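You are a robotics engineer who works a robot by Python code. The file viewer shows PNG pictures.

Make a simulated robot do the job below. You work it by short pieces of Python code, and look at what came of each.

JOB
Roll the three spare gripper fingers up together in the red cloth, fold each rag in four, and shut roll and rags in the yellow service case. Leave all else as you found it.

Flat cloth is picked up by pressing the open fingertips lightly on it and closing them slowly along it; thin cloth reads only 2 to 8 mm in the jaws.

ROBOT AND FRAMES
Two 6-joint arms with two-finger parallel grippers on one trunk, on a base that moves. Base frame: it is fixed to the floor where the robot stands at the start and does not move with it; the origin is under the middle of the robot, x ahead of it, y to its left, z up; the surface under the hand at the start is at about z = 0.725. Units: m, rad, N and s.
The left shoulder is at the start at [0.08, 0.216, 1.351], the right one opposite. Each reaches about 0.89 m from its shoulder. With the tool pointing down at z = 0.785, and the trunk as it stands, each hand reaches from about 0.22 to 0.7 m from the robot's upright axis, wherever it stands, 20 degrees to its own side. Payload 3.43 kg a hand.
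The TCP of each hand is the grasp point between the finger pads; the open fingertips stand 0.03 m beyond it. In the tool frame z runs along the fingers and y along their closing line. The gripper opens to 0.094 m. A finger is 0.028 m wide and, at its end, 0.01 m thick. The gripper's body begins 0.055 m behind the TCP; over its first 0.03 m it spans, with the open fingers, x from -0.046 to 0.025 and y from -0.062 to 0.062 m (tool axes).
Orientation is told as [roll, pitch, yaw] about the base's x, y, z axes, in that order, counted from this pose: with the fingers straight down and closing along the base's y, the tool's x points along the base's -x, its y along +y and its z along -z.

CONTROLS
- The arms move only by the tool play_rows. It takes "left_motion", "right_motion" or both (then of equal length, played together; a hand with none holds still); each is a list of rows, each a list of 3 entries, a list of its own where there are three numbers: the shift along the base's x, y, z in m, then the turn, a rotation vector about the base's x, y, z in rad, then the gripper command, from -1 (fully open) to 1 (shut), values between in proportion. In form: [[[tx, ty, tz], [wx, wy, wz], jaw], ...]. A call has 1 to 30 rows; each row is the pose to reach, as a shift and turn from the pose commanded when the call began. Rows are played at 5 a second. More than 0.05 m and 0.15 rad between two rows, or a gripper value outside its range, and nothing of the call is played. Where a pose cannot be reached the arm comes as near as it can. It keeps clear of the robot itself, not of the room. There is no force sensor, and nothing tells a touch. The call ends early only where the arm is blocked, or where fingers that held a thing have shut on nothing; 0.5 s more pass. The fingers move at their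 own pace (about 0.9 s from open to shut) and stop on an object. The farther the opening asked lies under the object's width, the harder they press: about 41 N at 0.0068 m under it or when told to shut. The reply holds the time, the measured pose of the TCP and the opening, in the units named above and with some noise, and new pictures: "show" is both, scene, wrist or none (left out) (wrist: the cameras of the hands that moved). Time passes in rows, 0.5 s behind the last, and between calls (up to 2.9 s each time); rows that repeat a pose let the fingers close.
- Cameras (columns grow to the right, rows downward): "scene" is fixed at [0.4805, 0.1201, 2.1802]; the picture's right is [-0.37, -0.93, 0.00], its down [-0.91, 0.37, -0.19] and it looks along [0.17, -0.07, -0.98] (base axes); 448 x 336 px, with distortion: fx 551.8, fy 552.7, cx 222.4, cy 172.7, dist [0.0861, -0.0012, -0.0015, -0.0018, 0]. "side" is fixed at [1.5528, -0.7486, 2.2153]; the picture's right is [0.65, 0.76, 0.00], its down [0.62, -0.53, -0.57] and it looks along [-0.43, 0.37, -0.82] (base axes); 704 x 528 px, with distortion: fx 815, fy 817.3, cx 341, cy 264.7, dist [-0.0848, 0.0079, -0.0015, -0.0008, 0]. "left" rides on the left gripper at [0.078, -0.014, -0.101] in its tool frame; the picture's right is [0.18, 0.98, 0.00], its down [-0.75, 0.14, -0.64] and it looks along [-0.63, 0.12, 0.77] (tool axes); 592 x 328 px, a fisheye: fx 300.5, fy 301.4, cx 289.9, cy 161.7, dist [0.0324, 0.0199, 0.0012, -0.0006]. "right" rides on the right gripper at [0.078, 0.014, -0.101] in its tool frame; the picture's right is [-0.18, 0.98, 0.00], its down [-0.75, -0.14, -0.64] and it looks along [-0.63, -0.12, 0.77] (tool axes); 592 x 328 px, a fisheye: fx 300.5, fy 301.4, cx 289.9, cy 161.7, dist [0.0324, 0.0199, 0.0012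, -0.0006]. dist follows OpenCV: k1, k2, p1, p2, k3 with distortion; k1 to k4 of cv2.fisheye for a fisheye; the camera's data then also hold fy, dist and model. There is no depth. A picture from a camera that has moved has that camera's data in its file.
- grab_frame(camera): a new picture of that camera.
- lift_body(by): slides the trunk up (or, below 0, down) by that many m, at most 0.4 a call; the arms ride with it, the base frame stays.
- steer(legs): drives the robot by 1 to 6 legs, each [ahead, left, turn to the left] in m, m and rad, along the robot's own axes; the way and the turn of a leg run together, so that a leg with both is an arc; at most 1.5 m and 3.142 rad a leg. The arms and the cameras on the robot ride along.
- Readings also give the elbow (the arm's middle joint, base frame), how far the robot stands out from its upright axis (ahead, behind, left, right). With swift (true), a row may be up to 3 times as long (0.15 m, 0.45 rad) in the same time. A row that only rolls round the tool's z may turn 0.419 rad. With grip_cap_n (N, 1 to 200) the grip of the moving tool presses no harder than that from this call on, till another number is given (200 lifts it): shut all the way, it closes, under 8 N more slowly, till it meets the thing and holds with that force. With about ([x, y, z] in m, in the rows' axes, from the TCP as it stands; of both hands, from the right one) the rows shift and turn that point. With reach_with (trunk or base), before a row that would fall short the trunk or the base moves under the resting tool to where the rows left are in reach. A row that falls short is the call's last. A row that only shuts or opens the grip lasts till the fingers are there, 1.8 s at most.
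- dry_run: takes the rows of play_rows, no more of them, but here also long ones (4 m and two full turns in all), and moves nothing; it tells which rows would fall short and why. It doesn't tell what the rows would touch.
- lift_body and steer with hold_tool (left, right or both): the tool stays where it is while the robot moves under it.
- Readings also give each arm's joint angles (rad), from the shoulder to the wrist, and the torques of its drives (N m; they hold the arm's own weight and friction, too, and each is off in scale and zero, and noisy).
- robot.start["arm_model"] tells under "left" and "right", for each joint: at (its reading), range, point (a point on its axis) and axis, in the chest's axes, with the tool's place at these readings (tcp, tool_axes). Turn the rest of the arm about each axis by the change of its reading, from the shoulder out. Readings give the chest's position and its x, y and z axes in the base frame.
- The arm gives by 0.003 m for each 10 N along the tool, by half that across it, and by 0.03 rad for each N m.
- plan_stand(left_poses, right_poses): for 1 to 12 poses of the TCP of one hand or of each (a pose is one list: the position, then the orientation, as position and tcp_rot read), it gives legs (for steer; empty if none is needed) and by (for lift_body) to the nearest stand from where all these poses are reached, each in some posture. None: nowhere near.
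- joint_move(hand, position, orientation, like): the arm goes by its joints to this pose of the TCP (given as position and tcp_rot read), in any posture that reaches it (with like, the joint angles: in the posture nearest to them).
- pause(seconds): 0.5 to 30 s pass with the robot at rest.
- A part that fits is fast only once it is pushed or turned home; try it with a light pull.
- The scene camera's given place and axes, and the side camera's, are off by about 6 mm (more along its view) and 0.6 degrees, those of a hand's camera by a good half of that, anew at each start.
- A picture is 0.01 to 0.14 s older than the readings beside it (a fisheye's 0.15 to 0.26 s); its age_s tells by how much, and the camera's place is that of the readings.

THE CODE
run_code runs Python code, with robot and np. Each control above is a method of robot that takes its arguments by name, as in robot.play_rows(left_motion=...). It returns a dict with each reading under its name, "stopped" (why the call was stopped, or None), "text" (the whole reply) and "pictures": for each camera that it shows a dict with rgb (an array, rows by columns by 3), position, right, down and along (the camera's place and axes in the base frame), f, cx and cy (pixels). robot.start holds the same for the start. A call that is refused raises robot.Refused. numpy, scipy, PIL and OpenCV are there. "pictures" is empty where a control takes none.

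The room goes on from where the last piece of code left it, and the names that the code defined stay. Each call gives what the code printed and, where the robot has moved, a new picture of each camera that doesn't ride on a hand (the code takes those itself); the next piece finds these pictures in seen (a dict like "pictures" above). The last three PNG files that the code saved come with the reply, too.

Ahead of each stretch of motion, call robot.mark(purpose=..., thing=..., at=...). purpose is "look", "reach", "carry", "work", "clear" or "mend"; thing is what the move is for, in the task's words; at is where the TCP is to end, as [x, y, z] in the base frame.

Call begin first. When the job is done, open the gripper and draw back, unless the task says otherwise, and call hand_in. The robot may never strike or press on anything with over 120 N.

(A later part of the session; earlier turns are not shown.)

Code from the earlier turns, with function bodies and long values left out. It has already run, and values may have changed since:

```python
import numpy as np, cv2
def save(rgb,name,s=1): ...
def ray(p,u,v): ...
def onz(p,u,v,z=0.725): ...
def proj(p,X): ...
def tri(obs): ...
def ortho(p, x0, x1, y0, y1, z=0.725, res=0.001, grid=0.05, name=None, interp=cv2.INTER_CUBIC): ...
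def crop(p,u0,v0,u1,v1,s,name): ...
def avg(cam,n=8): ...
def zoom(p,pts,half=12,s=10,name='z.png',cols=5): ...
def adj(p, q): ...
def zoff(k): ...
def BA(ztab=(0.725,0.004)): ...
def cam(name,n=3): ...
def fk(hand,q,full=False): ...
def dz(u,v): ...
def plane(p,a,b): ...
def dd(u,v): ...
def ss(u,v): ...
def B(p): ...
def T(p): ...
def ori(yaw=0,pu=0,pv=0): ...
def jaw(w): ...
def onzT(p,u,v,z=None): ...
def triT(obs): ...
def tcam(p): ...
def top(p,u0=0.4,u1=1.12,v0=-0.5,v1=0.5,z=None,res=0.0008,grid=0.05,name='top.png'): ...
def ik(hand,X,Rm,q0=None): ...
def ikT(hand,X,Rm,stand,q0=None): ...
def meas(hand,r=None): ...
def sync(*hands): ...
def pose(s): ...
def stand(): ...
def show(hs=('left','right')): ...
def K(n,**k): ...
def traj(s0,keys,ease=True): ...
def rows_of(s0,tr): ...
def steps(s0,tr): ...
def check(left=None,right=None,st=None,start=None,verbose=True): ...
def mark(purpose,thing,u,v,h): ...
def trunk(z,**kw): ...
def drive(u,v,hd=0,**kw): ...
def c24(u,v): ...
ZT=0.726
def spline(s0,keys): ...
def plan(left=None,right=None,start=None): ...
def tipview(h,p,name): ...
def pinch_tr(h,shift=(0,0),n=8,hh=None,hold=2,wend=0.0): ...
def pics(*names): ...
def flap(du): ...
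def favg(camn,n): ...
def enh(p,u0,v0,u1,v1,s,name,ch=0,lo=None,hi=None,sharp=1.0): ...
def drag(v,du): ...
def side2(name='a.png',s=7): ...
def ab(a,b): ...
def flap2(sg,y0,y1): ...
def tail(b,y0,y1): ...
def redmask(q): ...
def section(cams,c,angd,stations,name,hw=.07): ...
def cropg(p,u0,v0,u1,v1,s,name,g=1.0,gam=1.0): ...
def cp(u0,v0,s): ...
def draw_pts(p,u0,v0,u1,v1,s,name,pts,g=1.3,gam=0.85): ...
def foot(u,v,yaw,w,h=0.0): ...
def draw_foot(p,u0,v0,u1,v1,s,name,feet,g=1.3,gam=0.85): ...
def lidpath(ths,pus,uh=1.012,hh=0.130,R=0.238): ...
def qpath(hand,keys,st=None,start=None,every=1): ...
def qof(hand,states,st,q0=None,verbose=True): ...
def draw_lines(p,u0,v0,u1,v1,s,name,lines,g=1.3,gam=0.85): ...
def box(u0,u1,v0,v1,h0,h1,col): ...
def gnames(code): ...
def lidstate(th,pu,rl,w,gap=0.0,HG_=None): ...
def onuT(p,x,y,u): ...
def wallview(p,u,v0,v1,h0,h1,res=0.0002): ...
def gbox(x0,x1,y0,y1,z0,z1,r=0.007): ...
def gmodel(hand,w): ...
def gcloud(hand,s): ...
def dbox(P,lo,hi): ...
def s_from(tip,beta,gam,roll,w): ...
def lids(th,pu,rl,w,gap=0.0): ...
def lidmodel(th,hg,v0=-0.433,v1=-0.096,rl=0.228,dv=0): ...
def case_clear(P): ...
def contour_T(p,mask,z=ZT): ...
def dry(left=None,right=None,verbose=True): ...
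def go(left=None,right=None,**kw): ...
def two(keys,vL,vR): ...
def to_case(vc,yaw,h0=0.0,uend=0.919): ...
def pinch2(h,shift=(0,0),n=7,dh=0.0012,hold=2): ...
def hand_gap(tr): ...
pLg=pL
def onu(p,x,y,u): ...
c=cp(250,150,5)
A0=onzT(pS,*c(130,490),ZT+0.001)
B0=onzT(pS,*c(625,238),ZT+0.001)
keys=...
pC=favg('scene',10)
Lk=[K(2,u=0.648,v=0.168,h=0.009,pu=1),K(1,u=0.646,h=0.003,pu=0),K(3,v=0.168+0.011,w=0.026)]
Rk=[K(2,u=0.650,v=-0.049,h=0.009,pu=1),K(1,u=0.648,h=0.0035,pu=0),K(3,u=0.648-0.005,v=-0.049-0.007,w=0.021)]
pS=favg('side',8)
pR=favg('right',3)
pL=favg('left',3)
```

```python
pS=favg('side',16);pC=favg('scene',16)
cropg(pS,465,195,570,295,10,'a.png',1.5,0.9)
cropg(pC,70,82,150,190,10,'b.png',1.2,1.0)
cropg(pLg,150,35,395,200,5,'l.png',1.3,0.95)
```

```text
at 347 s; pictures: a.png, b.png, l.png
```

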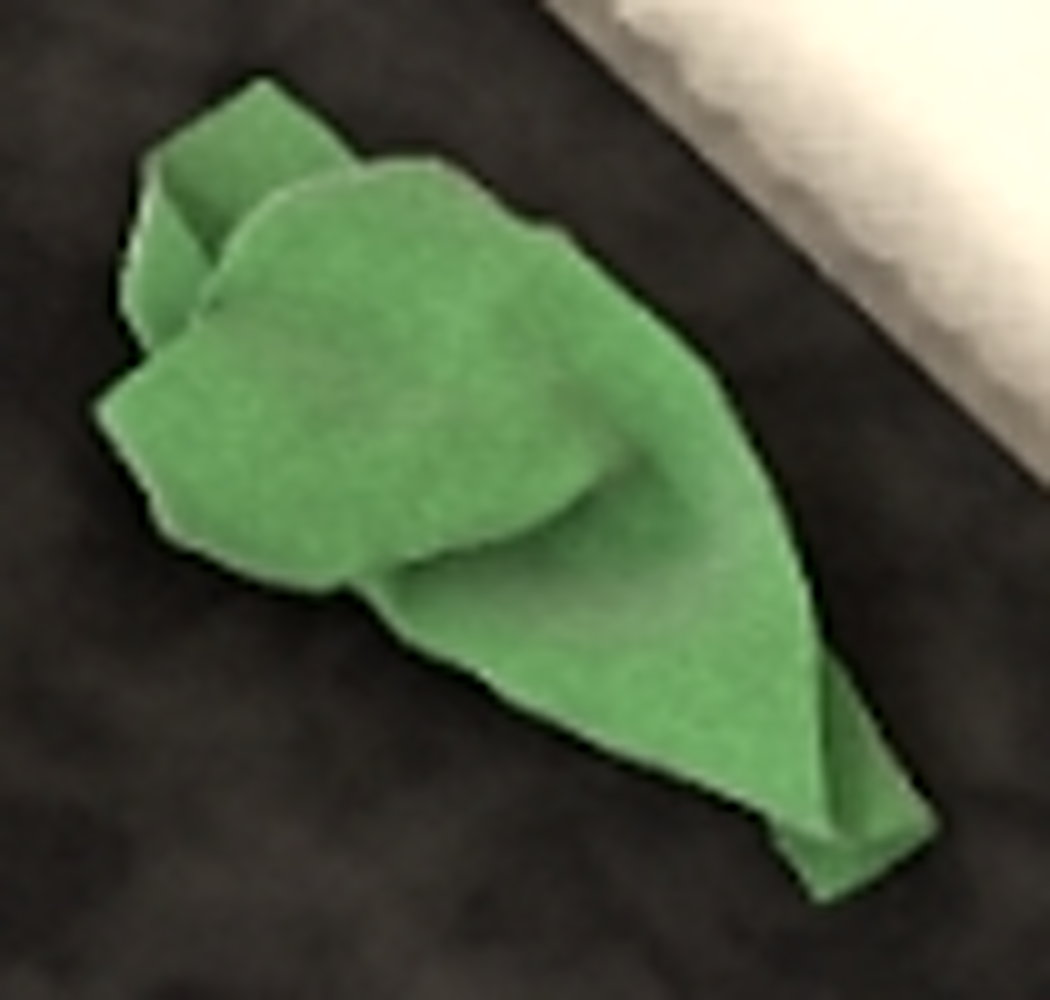

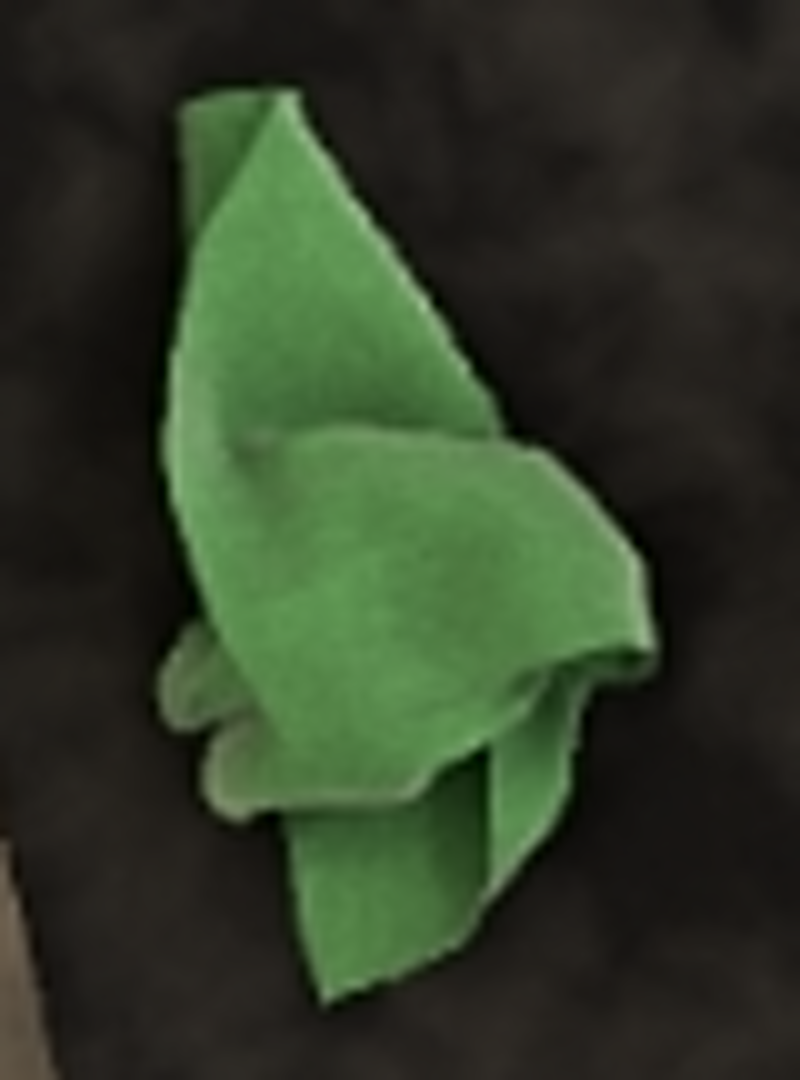

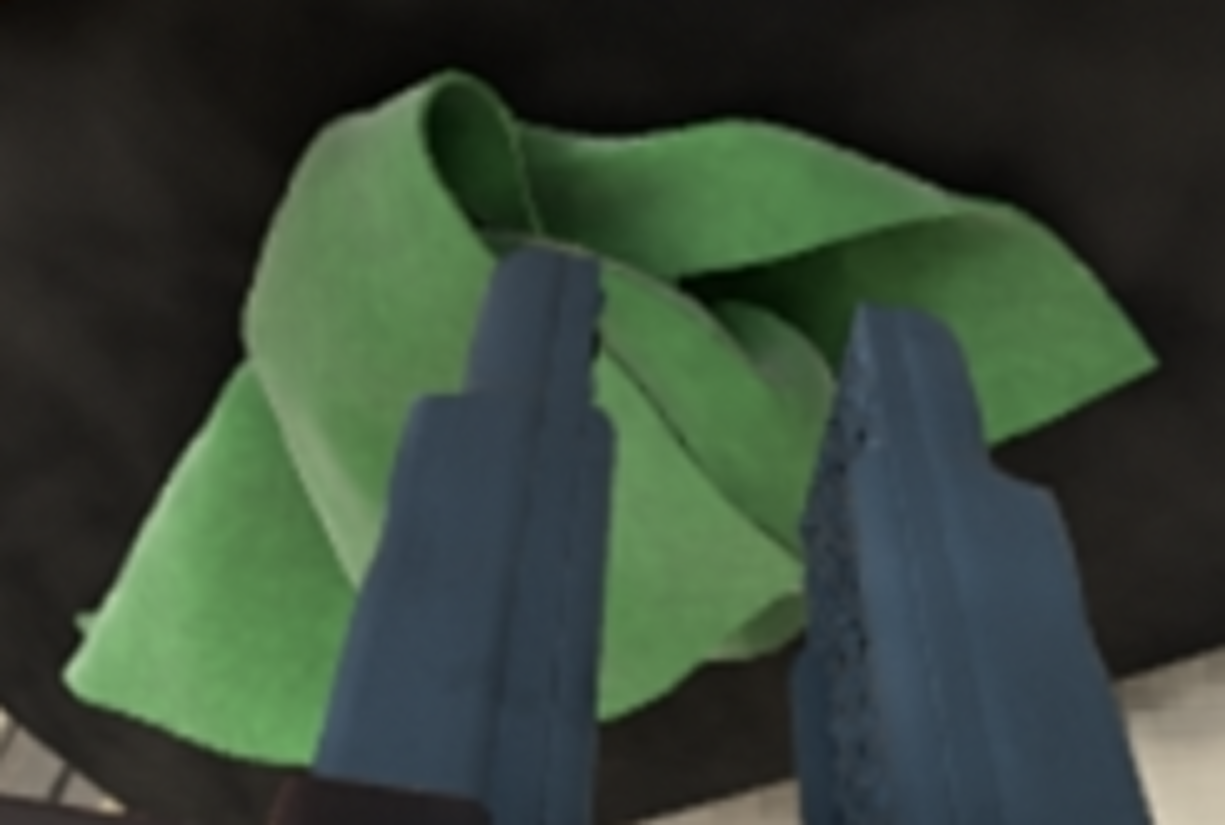

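```python
G1=onzT(pC,*cp(70,82,10)(325,1003),ZT+0.002);print(G1,onzT(pS,*cp(465,195,10)(265,75),ZT+0.002))
Lk=[K(2,u=0.648,v=0.186,h=0.035),K(10,u=0.80,v=0.385,h=0.165,yaw=42,pu=4,w=0.027)]
Rk=[K(2,u=0.645,v=-0.054,h=0.035,w=0.026),K(10,u=0.705,v=0.06,h=0.088,yaw=1,w=0.036)]
print(check(Lk,Rk),dry(Lk,Rk))
tr,n=plan(Lk,Rk);print(min(hand_gap(tr)))
mark('reach','orange rag',0.705,0.06,0.018)
go(Lk,Rk)
trunk(1.41)
pS=favg('side',8);draw_foot(pS,250,170,450,320,5,'a.png',[(0.705,0.06,1,0.036,0.003)],1.4,0.9)
pR=favg('right',4);cropg(pR,0,0,592,328,2,'r.png',1.1,0.95)
pC=favg('scene',10);top(pC,0.55,0.85,-0.15,0.3,z=ZT+0.003,res=0.00045,grid=0.025,name='top.png')
```

```text
[0.80928557 0.41406165 0.728     ] [0.80799281 0.4157376  0.728     ]
left rows 12 step 0.036 0.103 unreach [] 0.0 elbowq 1.32..1.53 wristq -1.56 roll 0.06..0.34 elbow zmin 1.12 vmax 0.26
right rows 12 step 0.018 0.088 unreach [] 0.0 elbowq 1.06..1.32 wristq -1.39 roll 0.67..1.14 elbow zmin 1.12 vmax -0.13
dry: every row is in reach
True True
0.107
left meas [0.7996, 0.3844, 0.1661, 41.8, 4.0, 0.2, 0.0262] err mm [-0.4 -0.6  1.1] tq [-0.09, 13.29, -0.16, 7.1, -0.07, 0.15, -0.04]
right meas [0.705, 0.06, 0.089, 0.7, 0.0, -0.2, 0.036] err mm [-0.  0.  1.] tq [0.05, 11.84, 0.82, 6.57, -0.12, 0.02, -0.05]
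t 350.1 stand [ 0.276 -0.009 -0.027  1.48 ] stopped None
left meas [0.7999, 0.3846, 0.0961, 41.8, 4.0, 0.2, 0.0262] err mm [0. 0. 0.] tq [0.1, 14.19, 0.11, 6.84, 0.01, 0.11, -0.01]
right meas [0.7048, 0.0594, 0.0187, 0.7, 0.0, -0.2, 0.036] err mm [0. 0. 0.] tq [0.05, 13.04, 0.76, 6.18, -0.16, 0.03, -0.1]
t 351.5 stand [ 0.276 -0.009 -0.027  1.41 ] stopped None
at 352 s; pictures: scene, side, a.png, r.png, top.png
```

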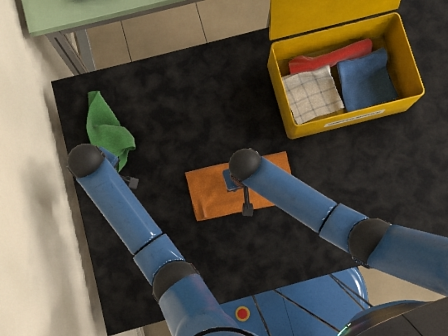

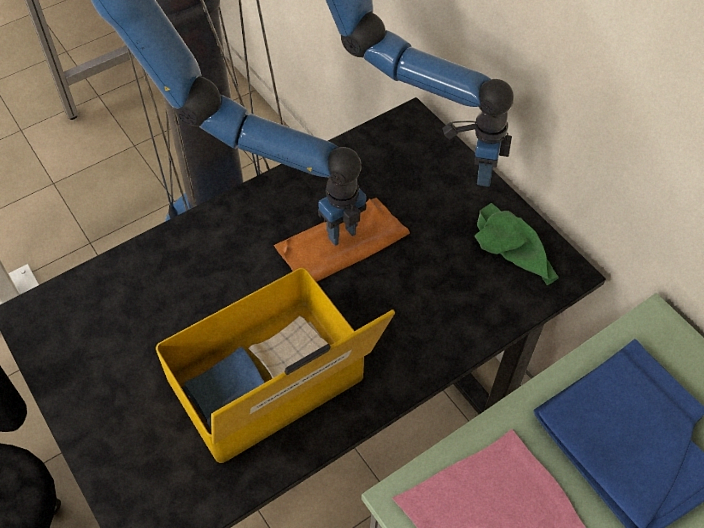

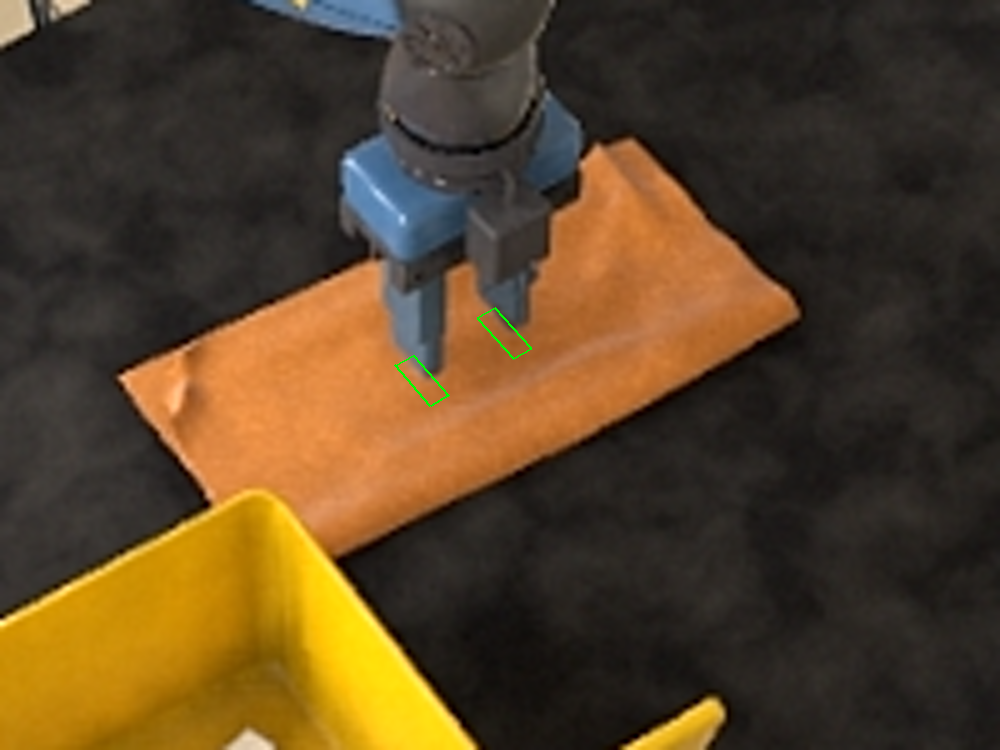

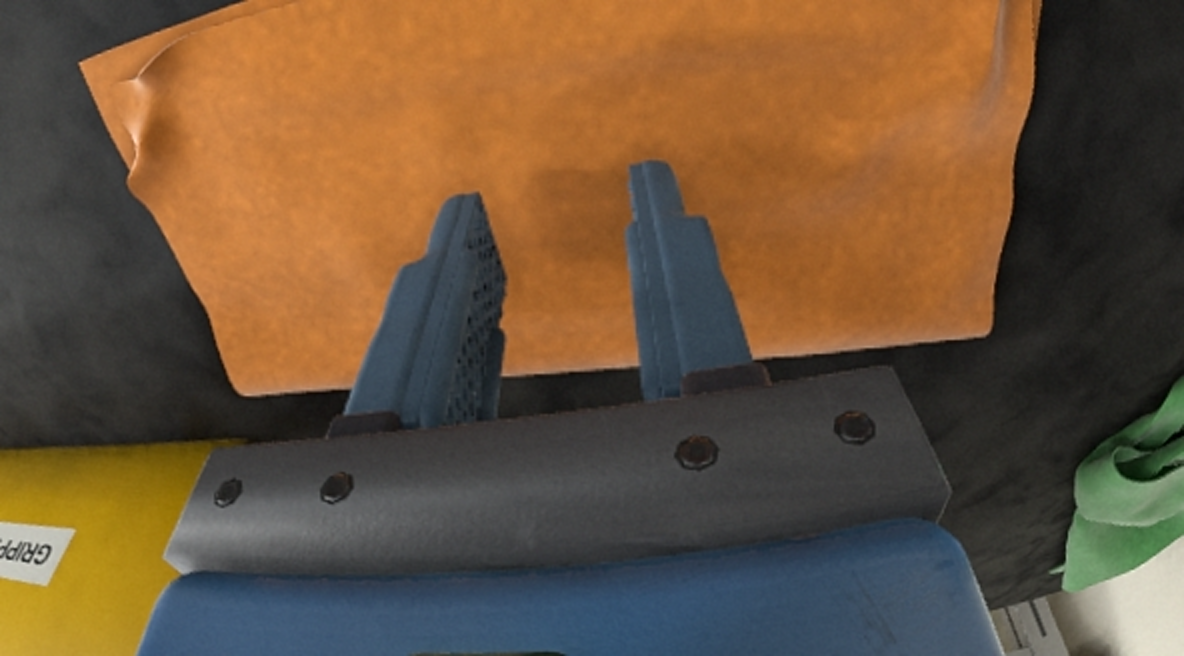

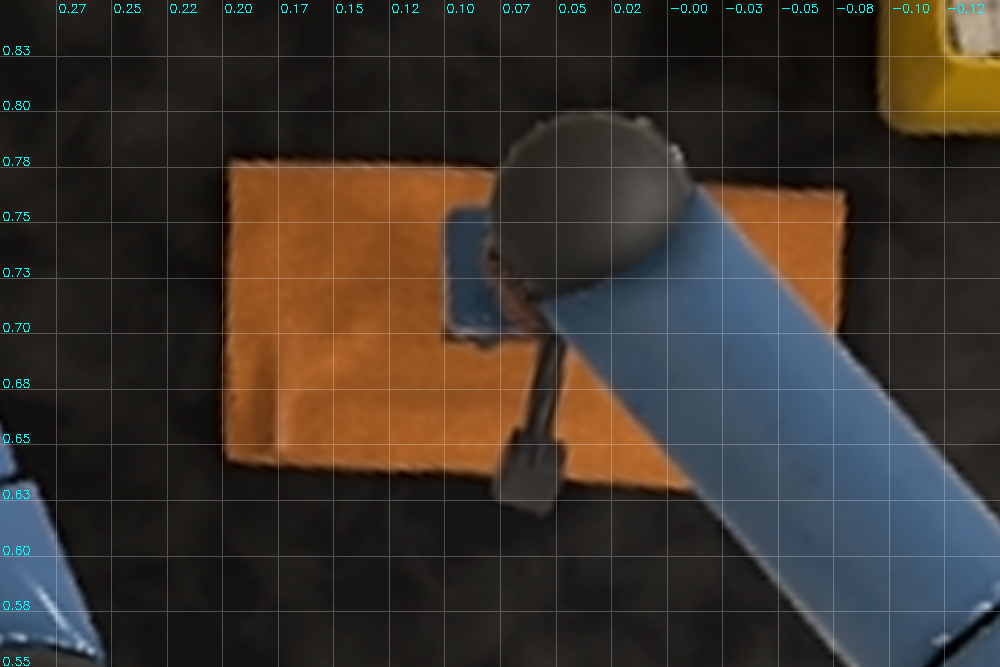

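```python
mark('reach','orange rag',0.7045,0.06,-0.001)
go(None,[K(2,u=0.7045,v=0.06,h=0.005,yaw=-2.5,pu=0,pv=0),K(2,h=-0.0013)])
go(None,pinch2('right',(0,0),n=6,dh=0.0008))
pR=favg('right',2);cropg(pR,0,0,592,328,2,'r.png',1.1,0.9)
pS=favg('side',3);cropg(pS,250,170,450,320,5,'a.png',1.3,0.85)
```

```text
right meas [0.7045, 0.0606, 0.0012, -2.2, 0.2, 0.2, 0.036] err mm [0.  0.6 2.5] tq [-0.07, 10.33, 0.67, 4.22, -0.17, 0.54, -0.06]
t 352.6 stand [ 0.275 -0.009 -0.027  1.41 ] stopped None
right meas [0.7049, 0.0612, 0.0013, -2.5, 0.3, -0.0, 0.002] err mm [0.4 1.2 1.8] tq [0.07, 9.95, 0.79, 4.36, -0.18, -0.18, -0.1]
t 356.0 stand [ 0.275 -0.009 -0.027  1.41 ] stopped None
at 356 s; pictures: scene, side, r.png, a.png
```

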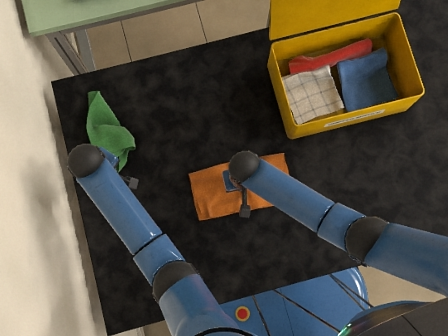

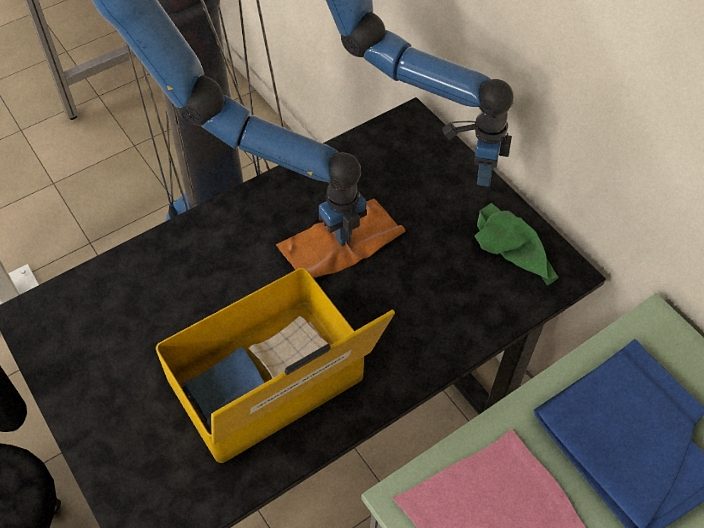

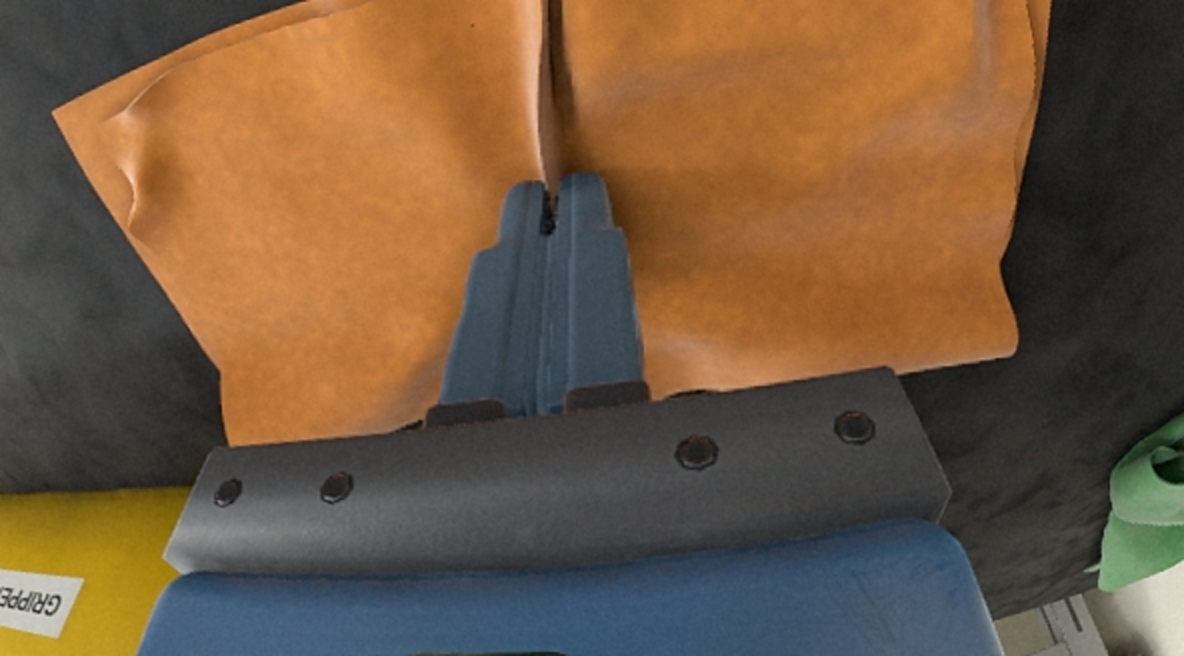

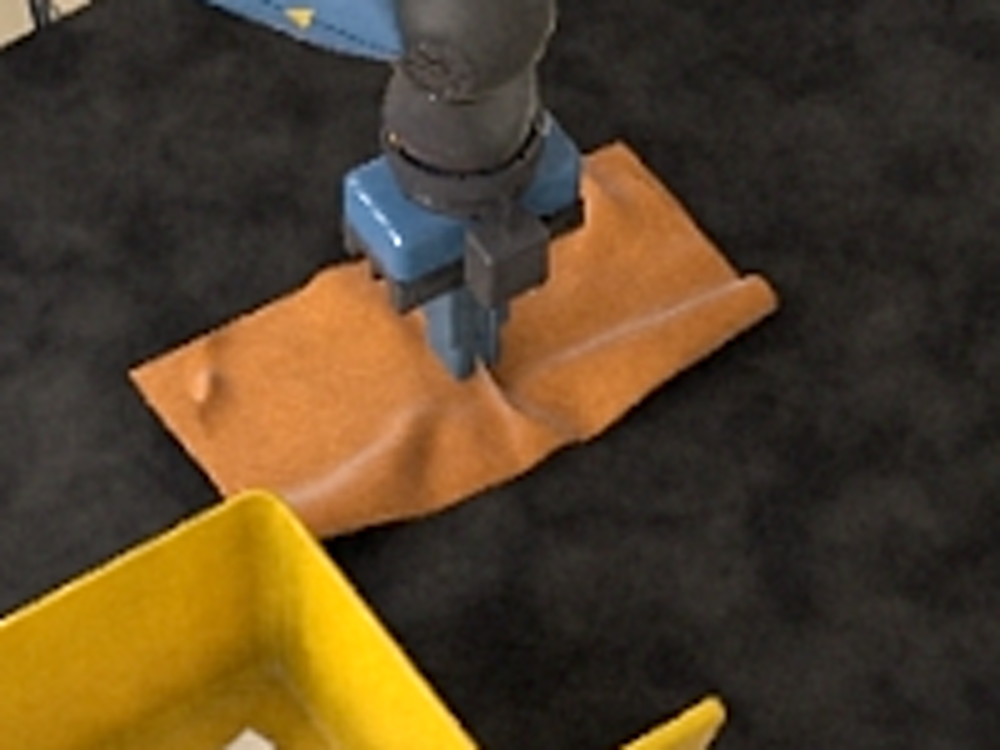

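```python
pC=favg('scene',20);cropg(pC,185,145,295,230,11,'b.png',1.25,1.0)
pR=favg('right',8);cropg(pR,200,0,360,130,7,'r.png',1.1,1.0)
pS=favg('side',16);cropg(pS,300,210,390,285,12,'a.png',1.3,0.95)
print(robot.grab_frame(camera='scene').get('right_width'))
```

```text
None
at 356 s; pictures: b.png, r.png, a.png
```

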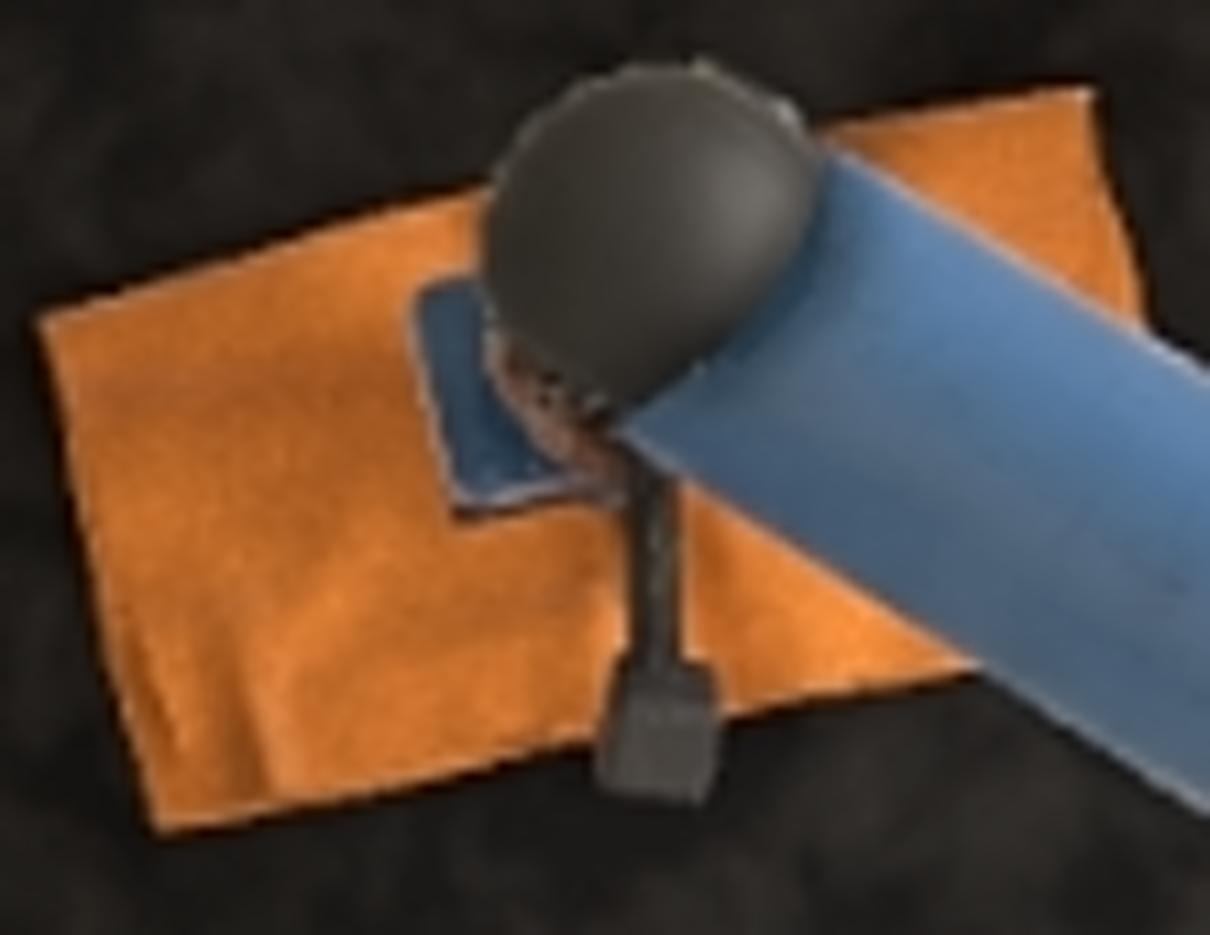

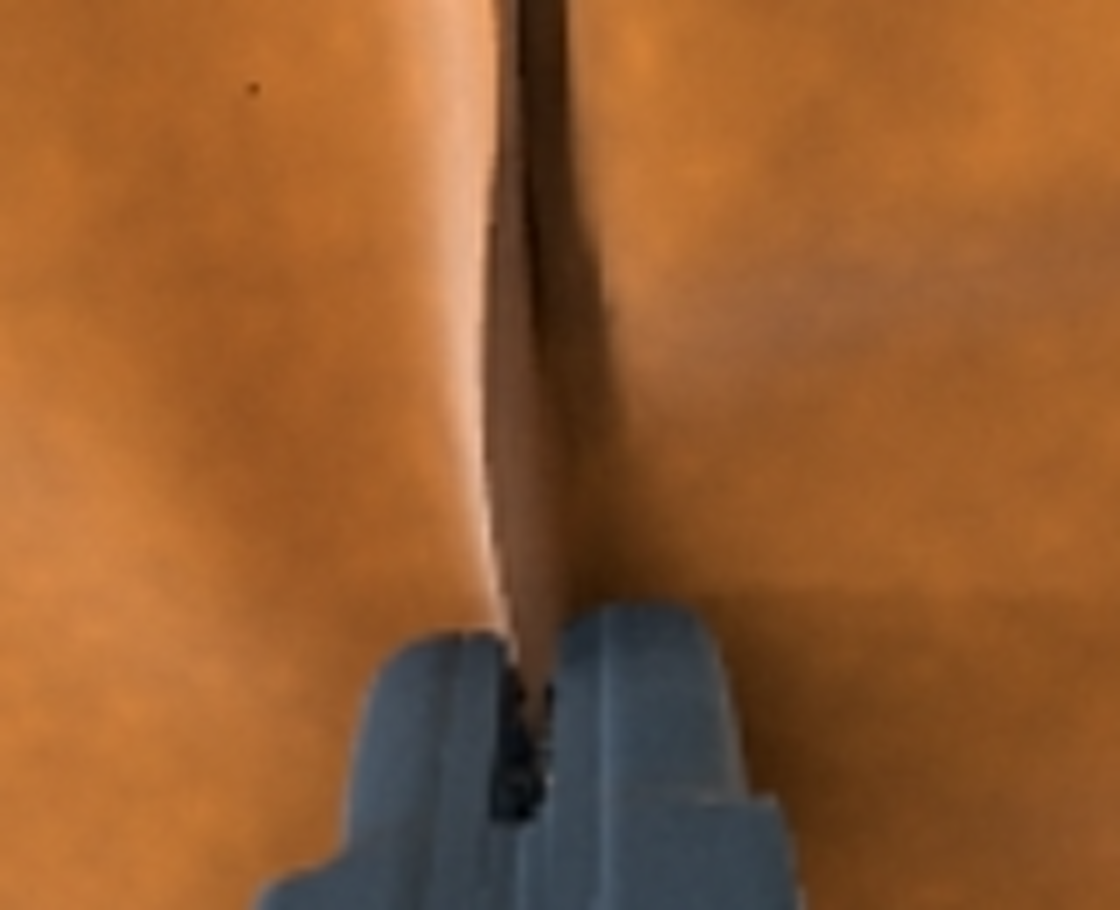

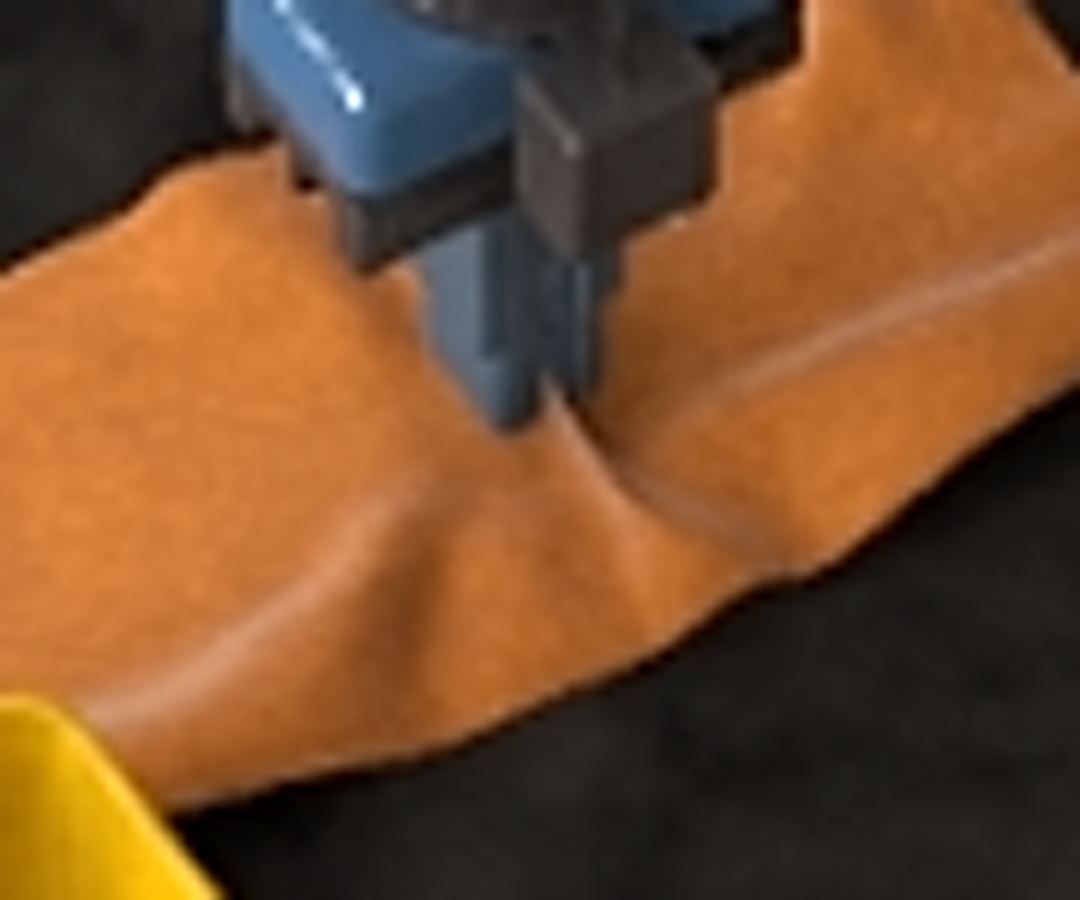

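```python
mark('mend','orange rag',0.7045,0.06,-0.004)
go(None,[K(1,h=-0.0011,w=0.008),K(4,h=-0.0013,w=0.038),K(2,h=-0.0045)])
pR=favg('right',2);cropg(pR,0,0,592,328,2,'r.png',1.1,0.9)
pS=favg('side',3);cropg(pS,250,170,450,320,5,'a.png',1.3,0.85)
```

```text
right meas [0.7053, 0.0615, 0.0011, -2.3, 0.3, 0.1, 0.0375] err mm [0.8 1.5 5.6] tq [-0.04, 6.6, 0.81, 2.67, -0.16, 0.27, -0.13]
t 358.9 stand [ 0.274 -0.01  -0.033  1.41 ] stopped None
at 359 s; pictures: scene, side, r.png, a.png
```

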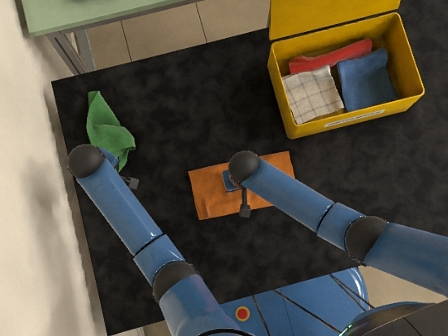

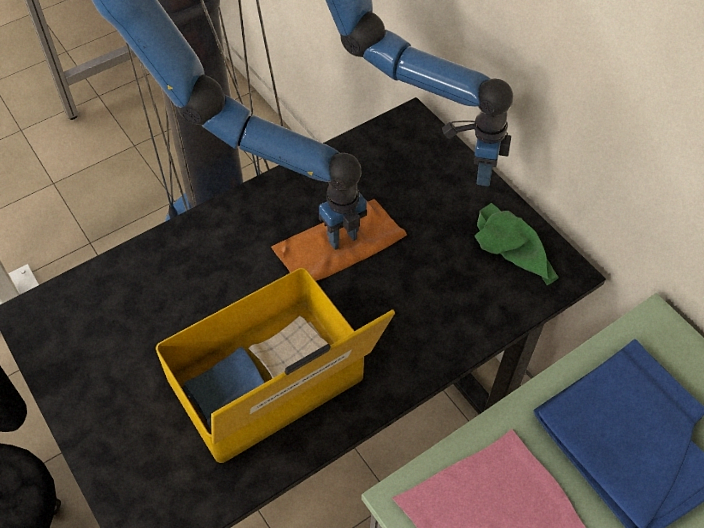

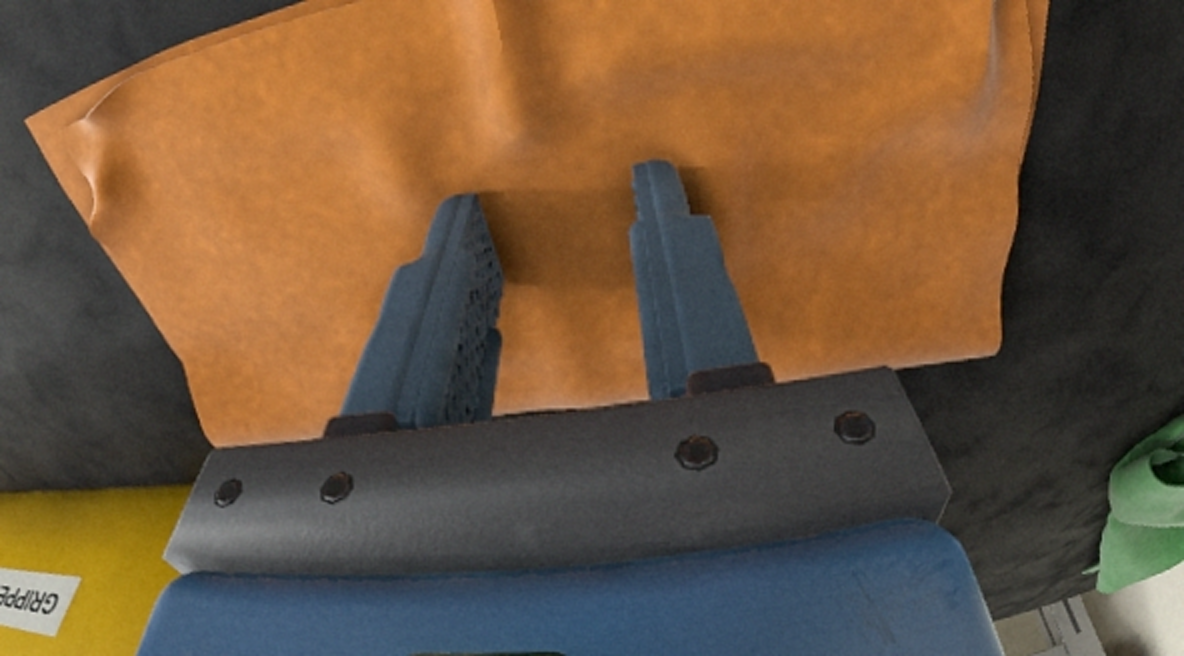

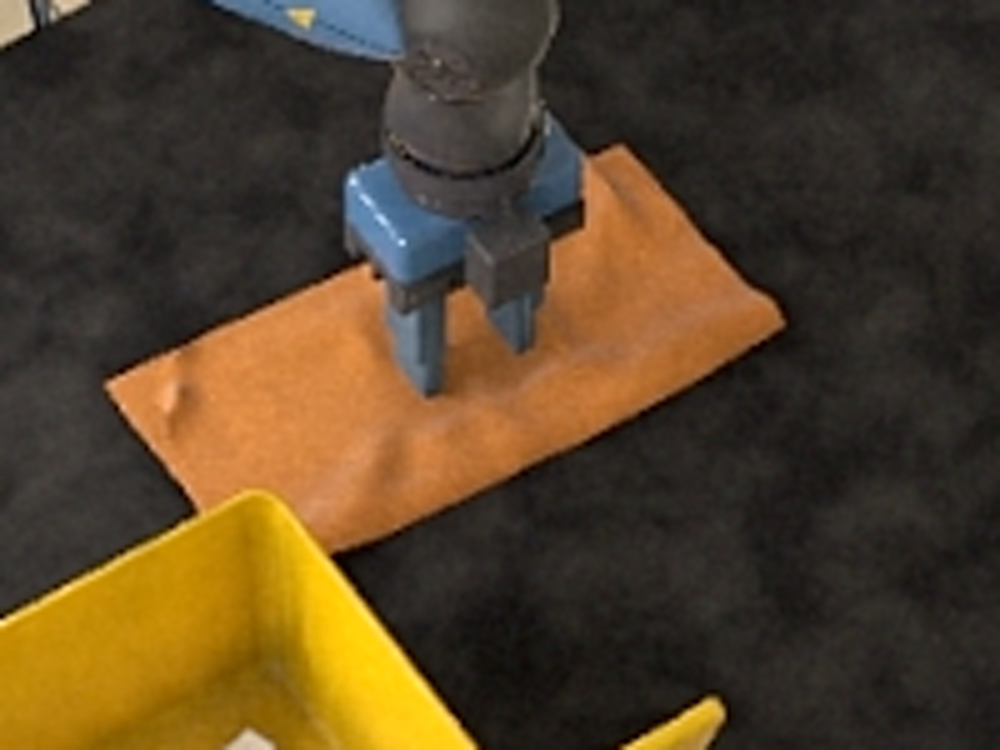

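```python
P=[onzT(pR,x/2-.25,y/2-.25,ZT+0.002) for x,y in [(24,120),(100,245),(215,447),(1049,2),(1020,170),(1000,353)]]
for p in P: print(np.round(p,4))
c=cp(250,170,5)
print([np.round(onzT(pS,*c(*xy),ZT+0.002),4) for xy in [(105,387),(622,145),(786,322)]])
```

```text
[ 0.6267 -0.083   0.728 ]
[ 0.6728 -0.0845  0.728 ]
[ 0.771  -0.1062  0.728 ]
[0.6655 0.1951 0.728 ]
[0.7135 0.193  0.728 ]
[0.7893 0.2036 0.728 ]
[array([ 0.6269, -0.0833,  0.728 ]), array([0.6436, 0.1928, 0.728 ]), array([0.7712, 0.1936, 0.728 ])]
at 359 s; pictures: none, as the robot has not moved
```

```python
go(None,[K(1,h=0.003),K(1,v=0.0525,h=0.0035),K(2,h=-0.0048)])
go(None,[K(6,w=0.0,h=-0.0045)])
pR=favg('right',2);cropg(pR,0,0,592,328,2,'r.png',1.1,0.9)
pS=favg('side',3);cropg(pS,250,170,450,320,5,'a.png',1.3,0.85)
```

```text
right meas [0.7048, 0.0535, 0.0012, -2.3, 0.1, 0.2, 0.0382] err mm [0.3 1.  6. ] tq [0.2, 7.93, 0.72, 2.5, -0.2, 0.47, -0.12]
t 360.0 stand [ 0.274 -0.009 -0.027  1.41 ] stopped None
right meas [0.7061, 0.0541, 0.0012, -2.2, 0.1, 0.3, 0.005] err mm [1.6 1.6 5.7] tq [-0.72, 6.41, 0.72, 2.21, 0.2, 0.02, -0.11]
t 367.4 stand [ 0.274 -0.009 -0.027  1.41 ] stopped None
at 367 s; pictures: scene, side, r.png, a.png
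```

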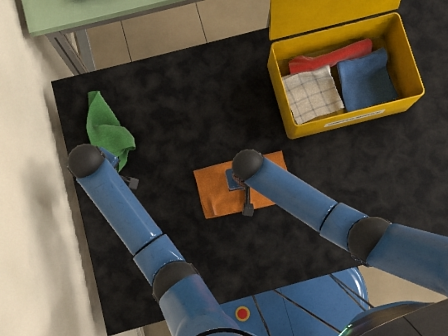

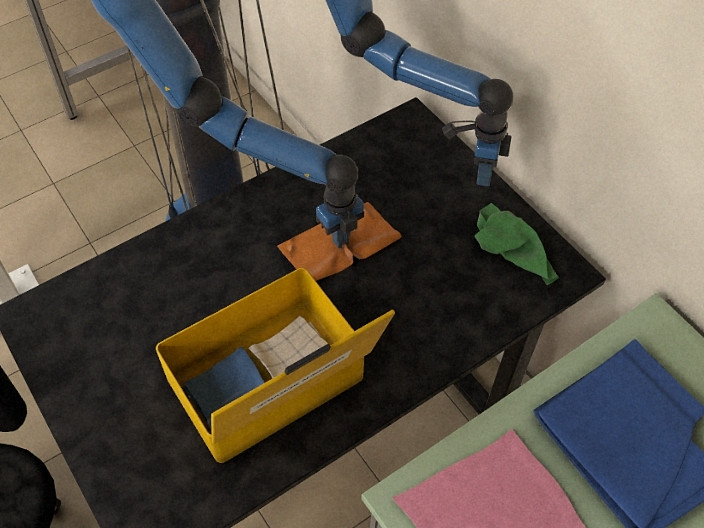

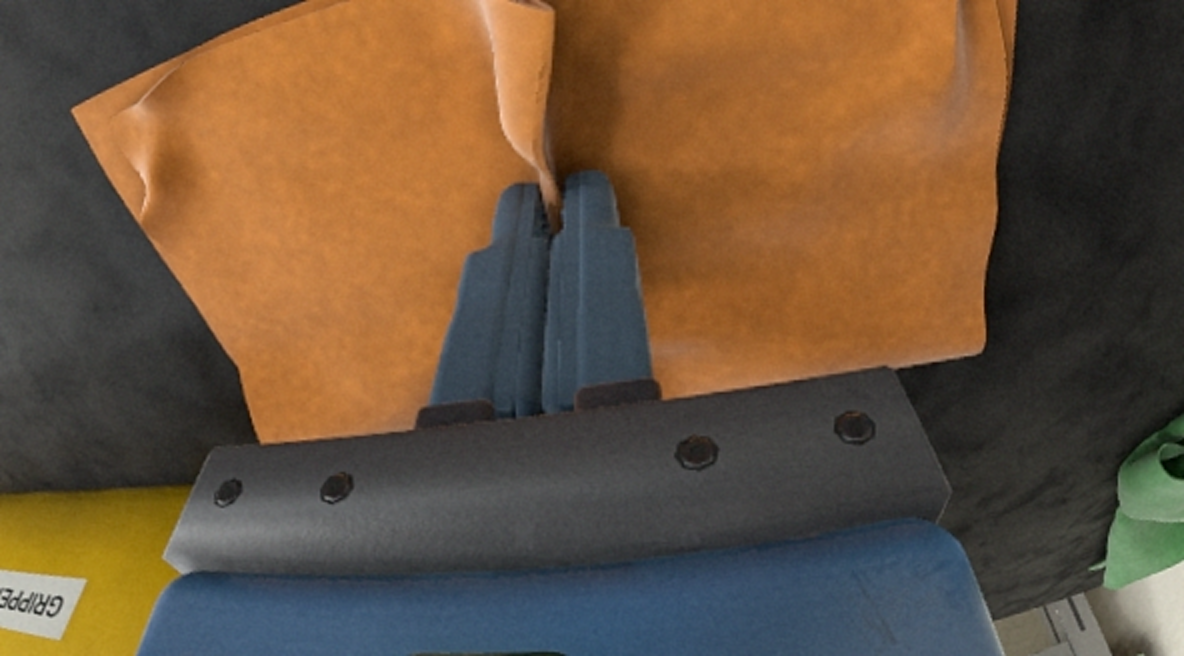

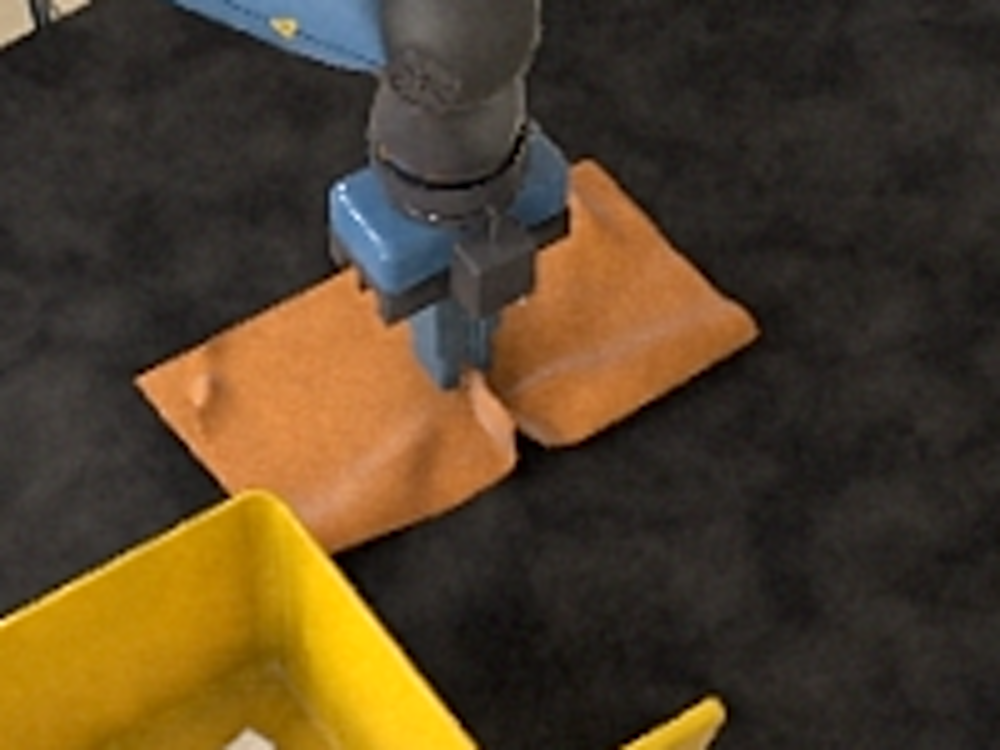

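```python
mark('work','orange rag',0.71,0.03,0.17)
go(None,[K(1,h=0.002),K(2,h=0.025),K(4,u=0.706,h=0.115,pu=4),K(3,u=0.71,v=0.03,h=0.175,pu=9)])
pR=favg('right',2);cropg(pR,0,0,592,328,2,'r.png',1.1,0.9)
pS=favg('side',4);cropg(pS,260,150,420,300,7,'a.png',1.3,0.85)
pC=favg('scene',6);cropg(pC,200,125,300,215,10,'b.png',1.25,1.0)
```

```text
right meas [0.7096, 0.0302, 0.1751, -2.5, 9.0, 0.1, 0.004] err mm [-0.4  0.2  0.1] tq [-0.46, 10.25, 0.84, 7.08, -0.37, 0.05, -0.04]
t 369.8 stand [ 0.276 -0.009 -0.027  1.41 ] stopped None
at 371 s; pictures: scene, side, r.png, a.png, b.png
```

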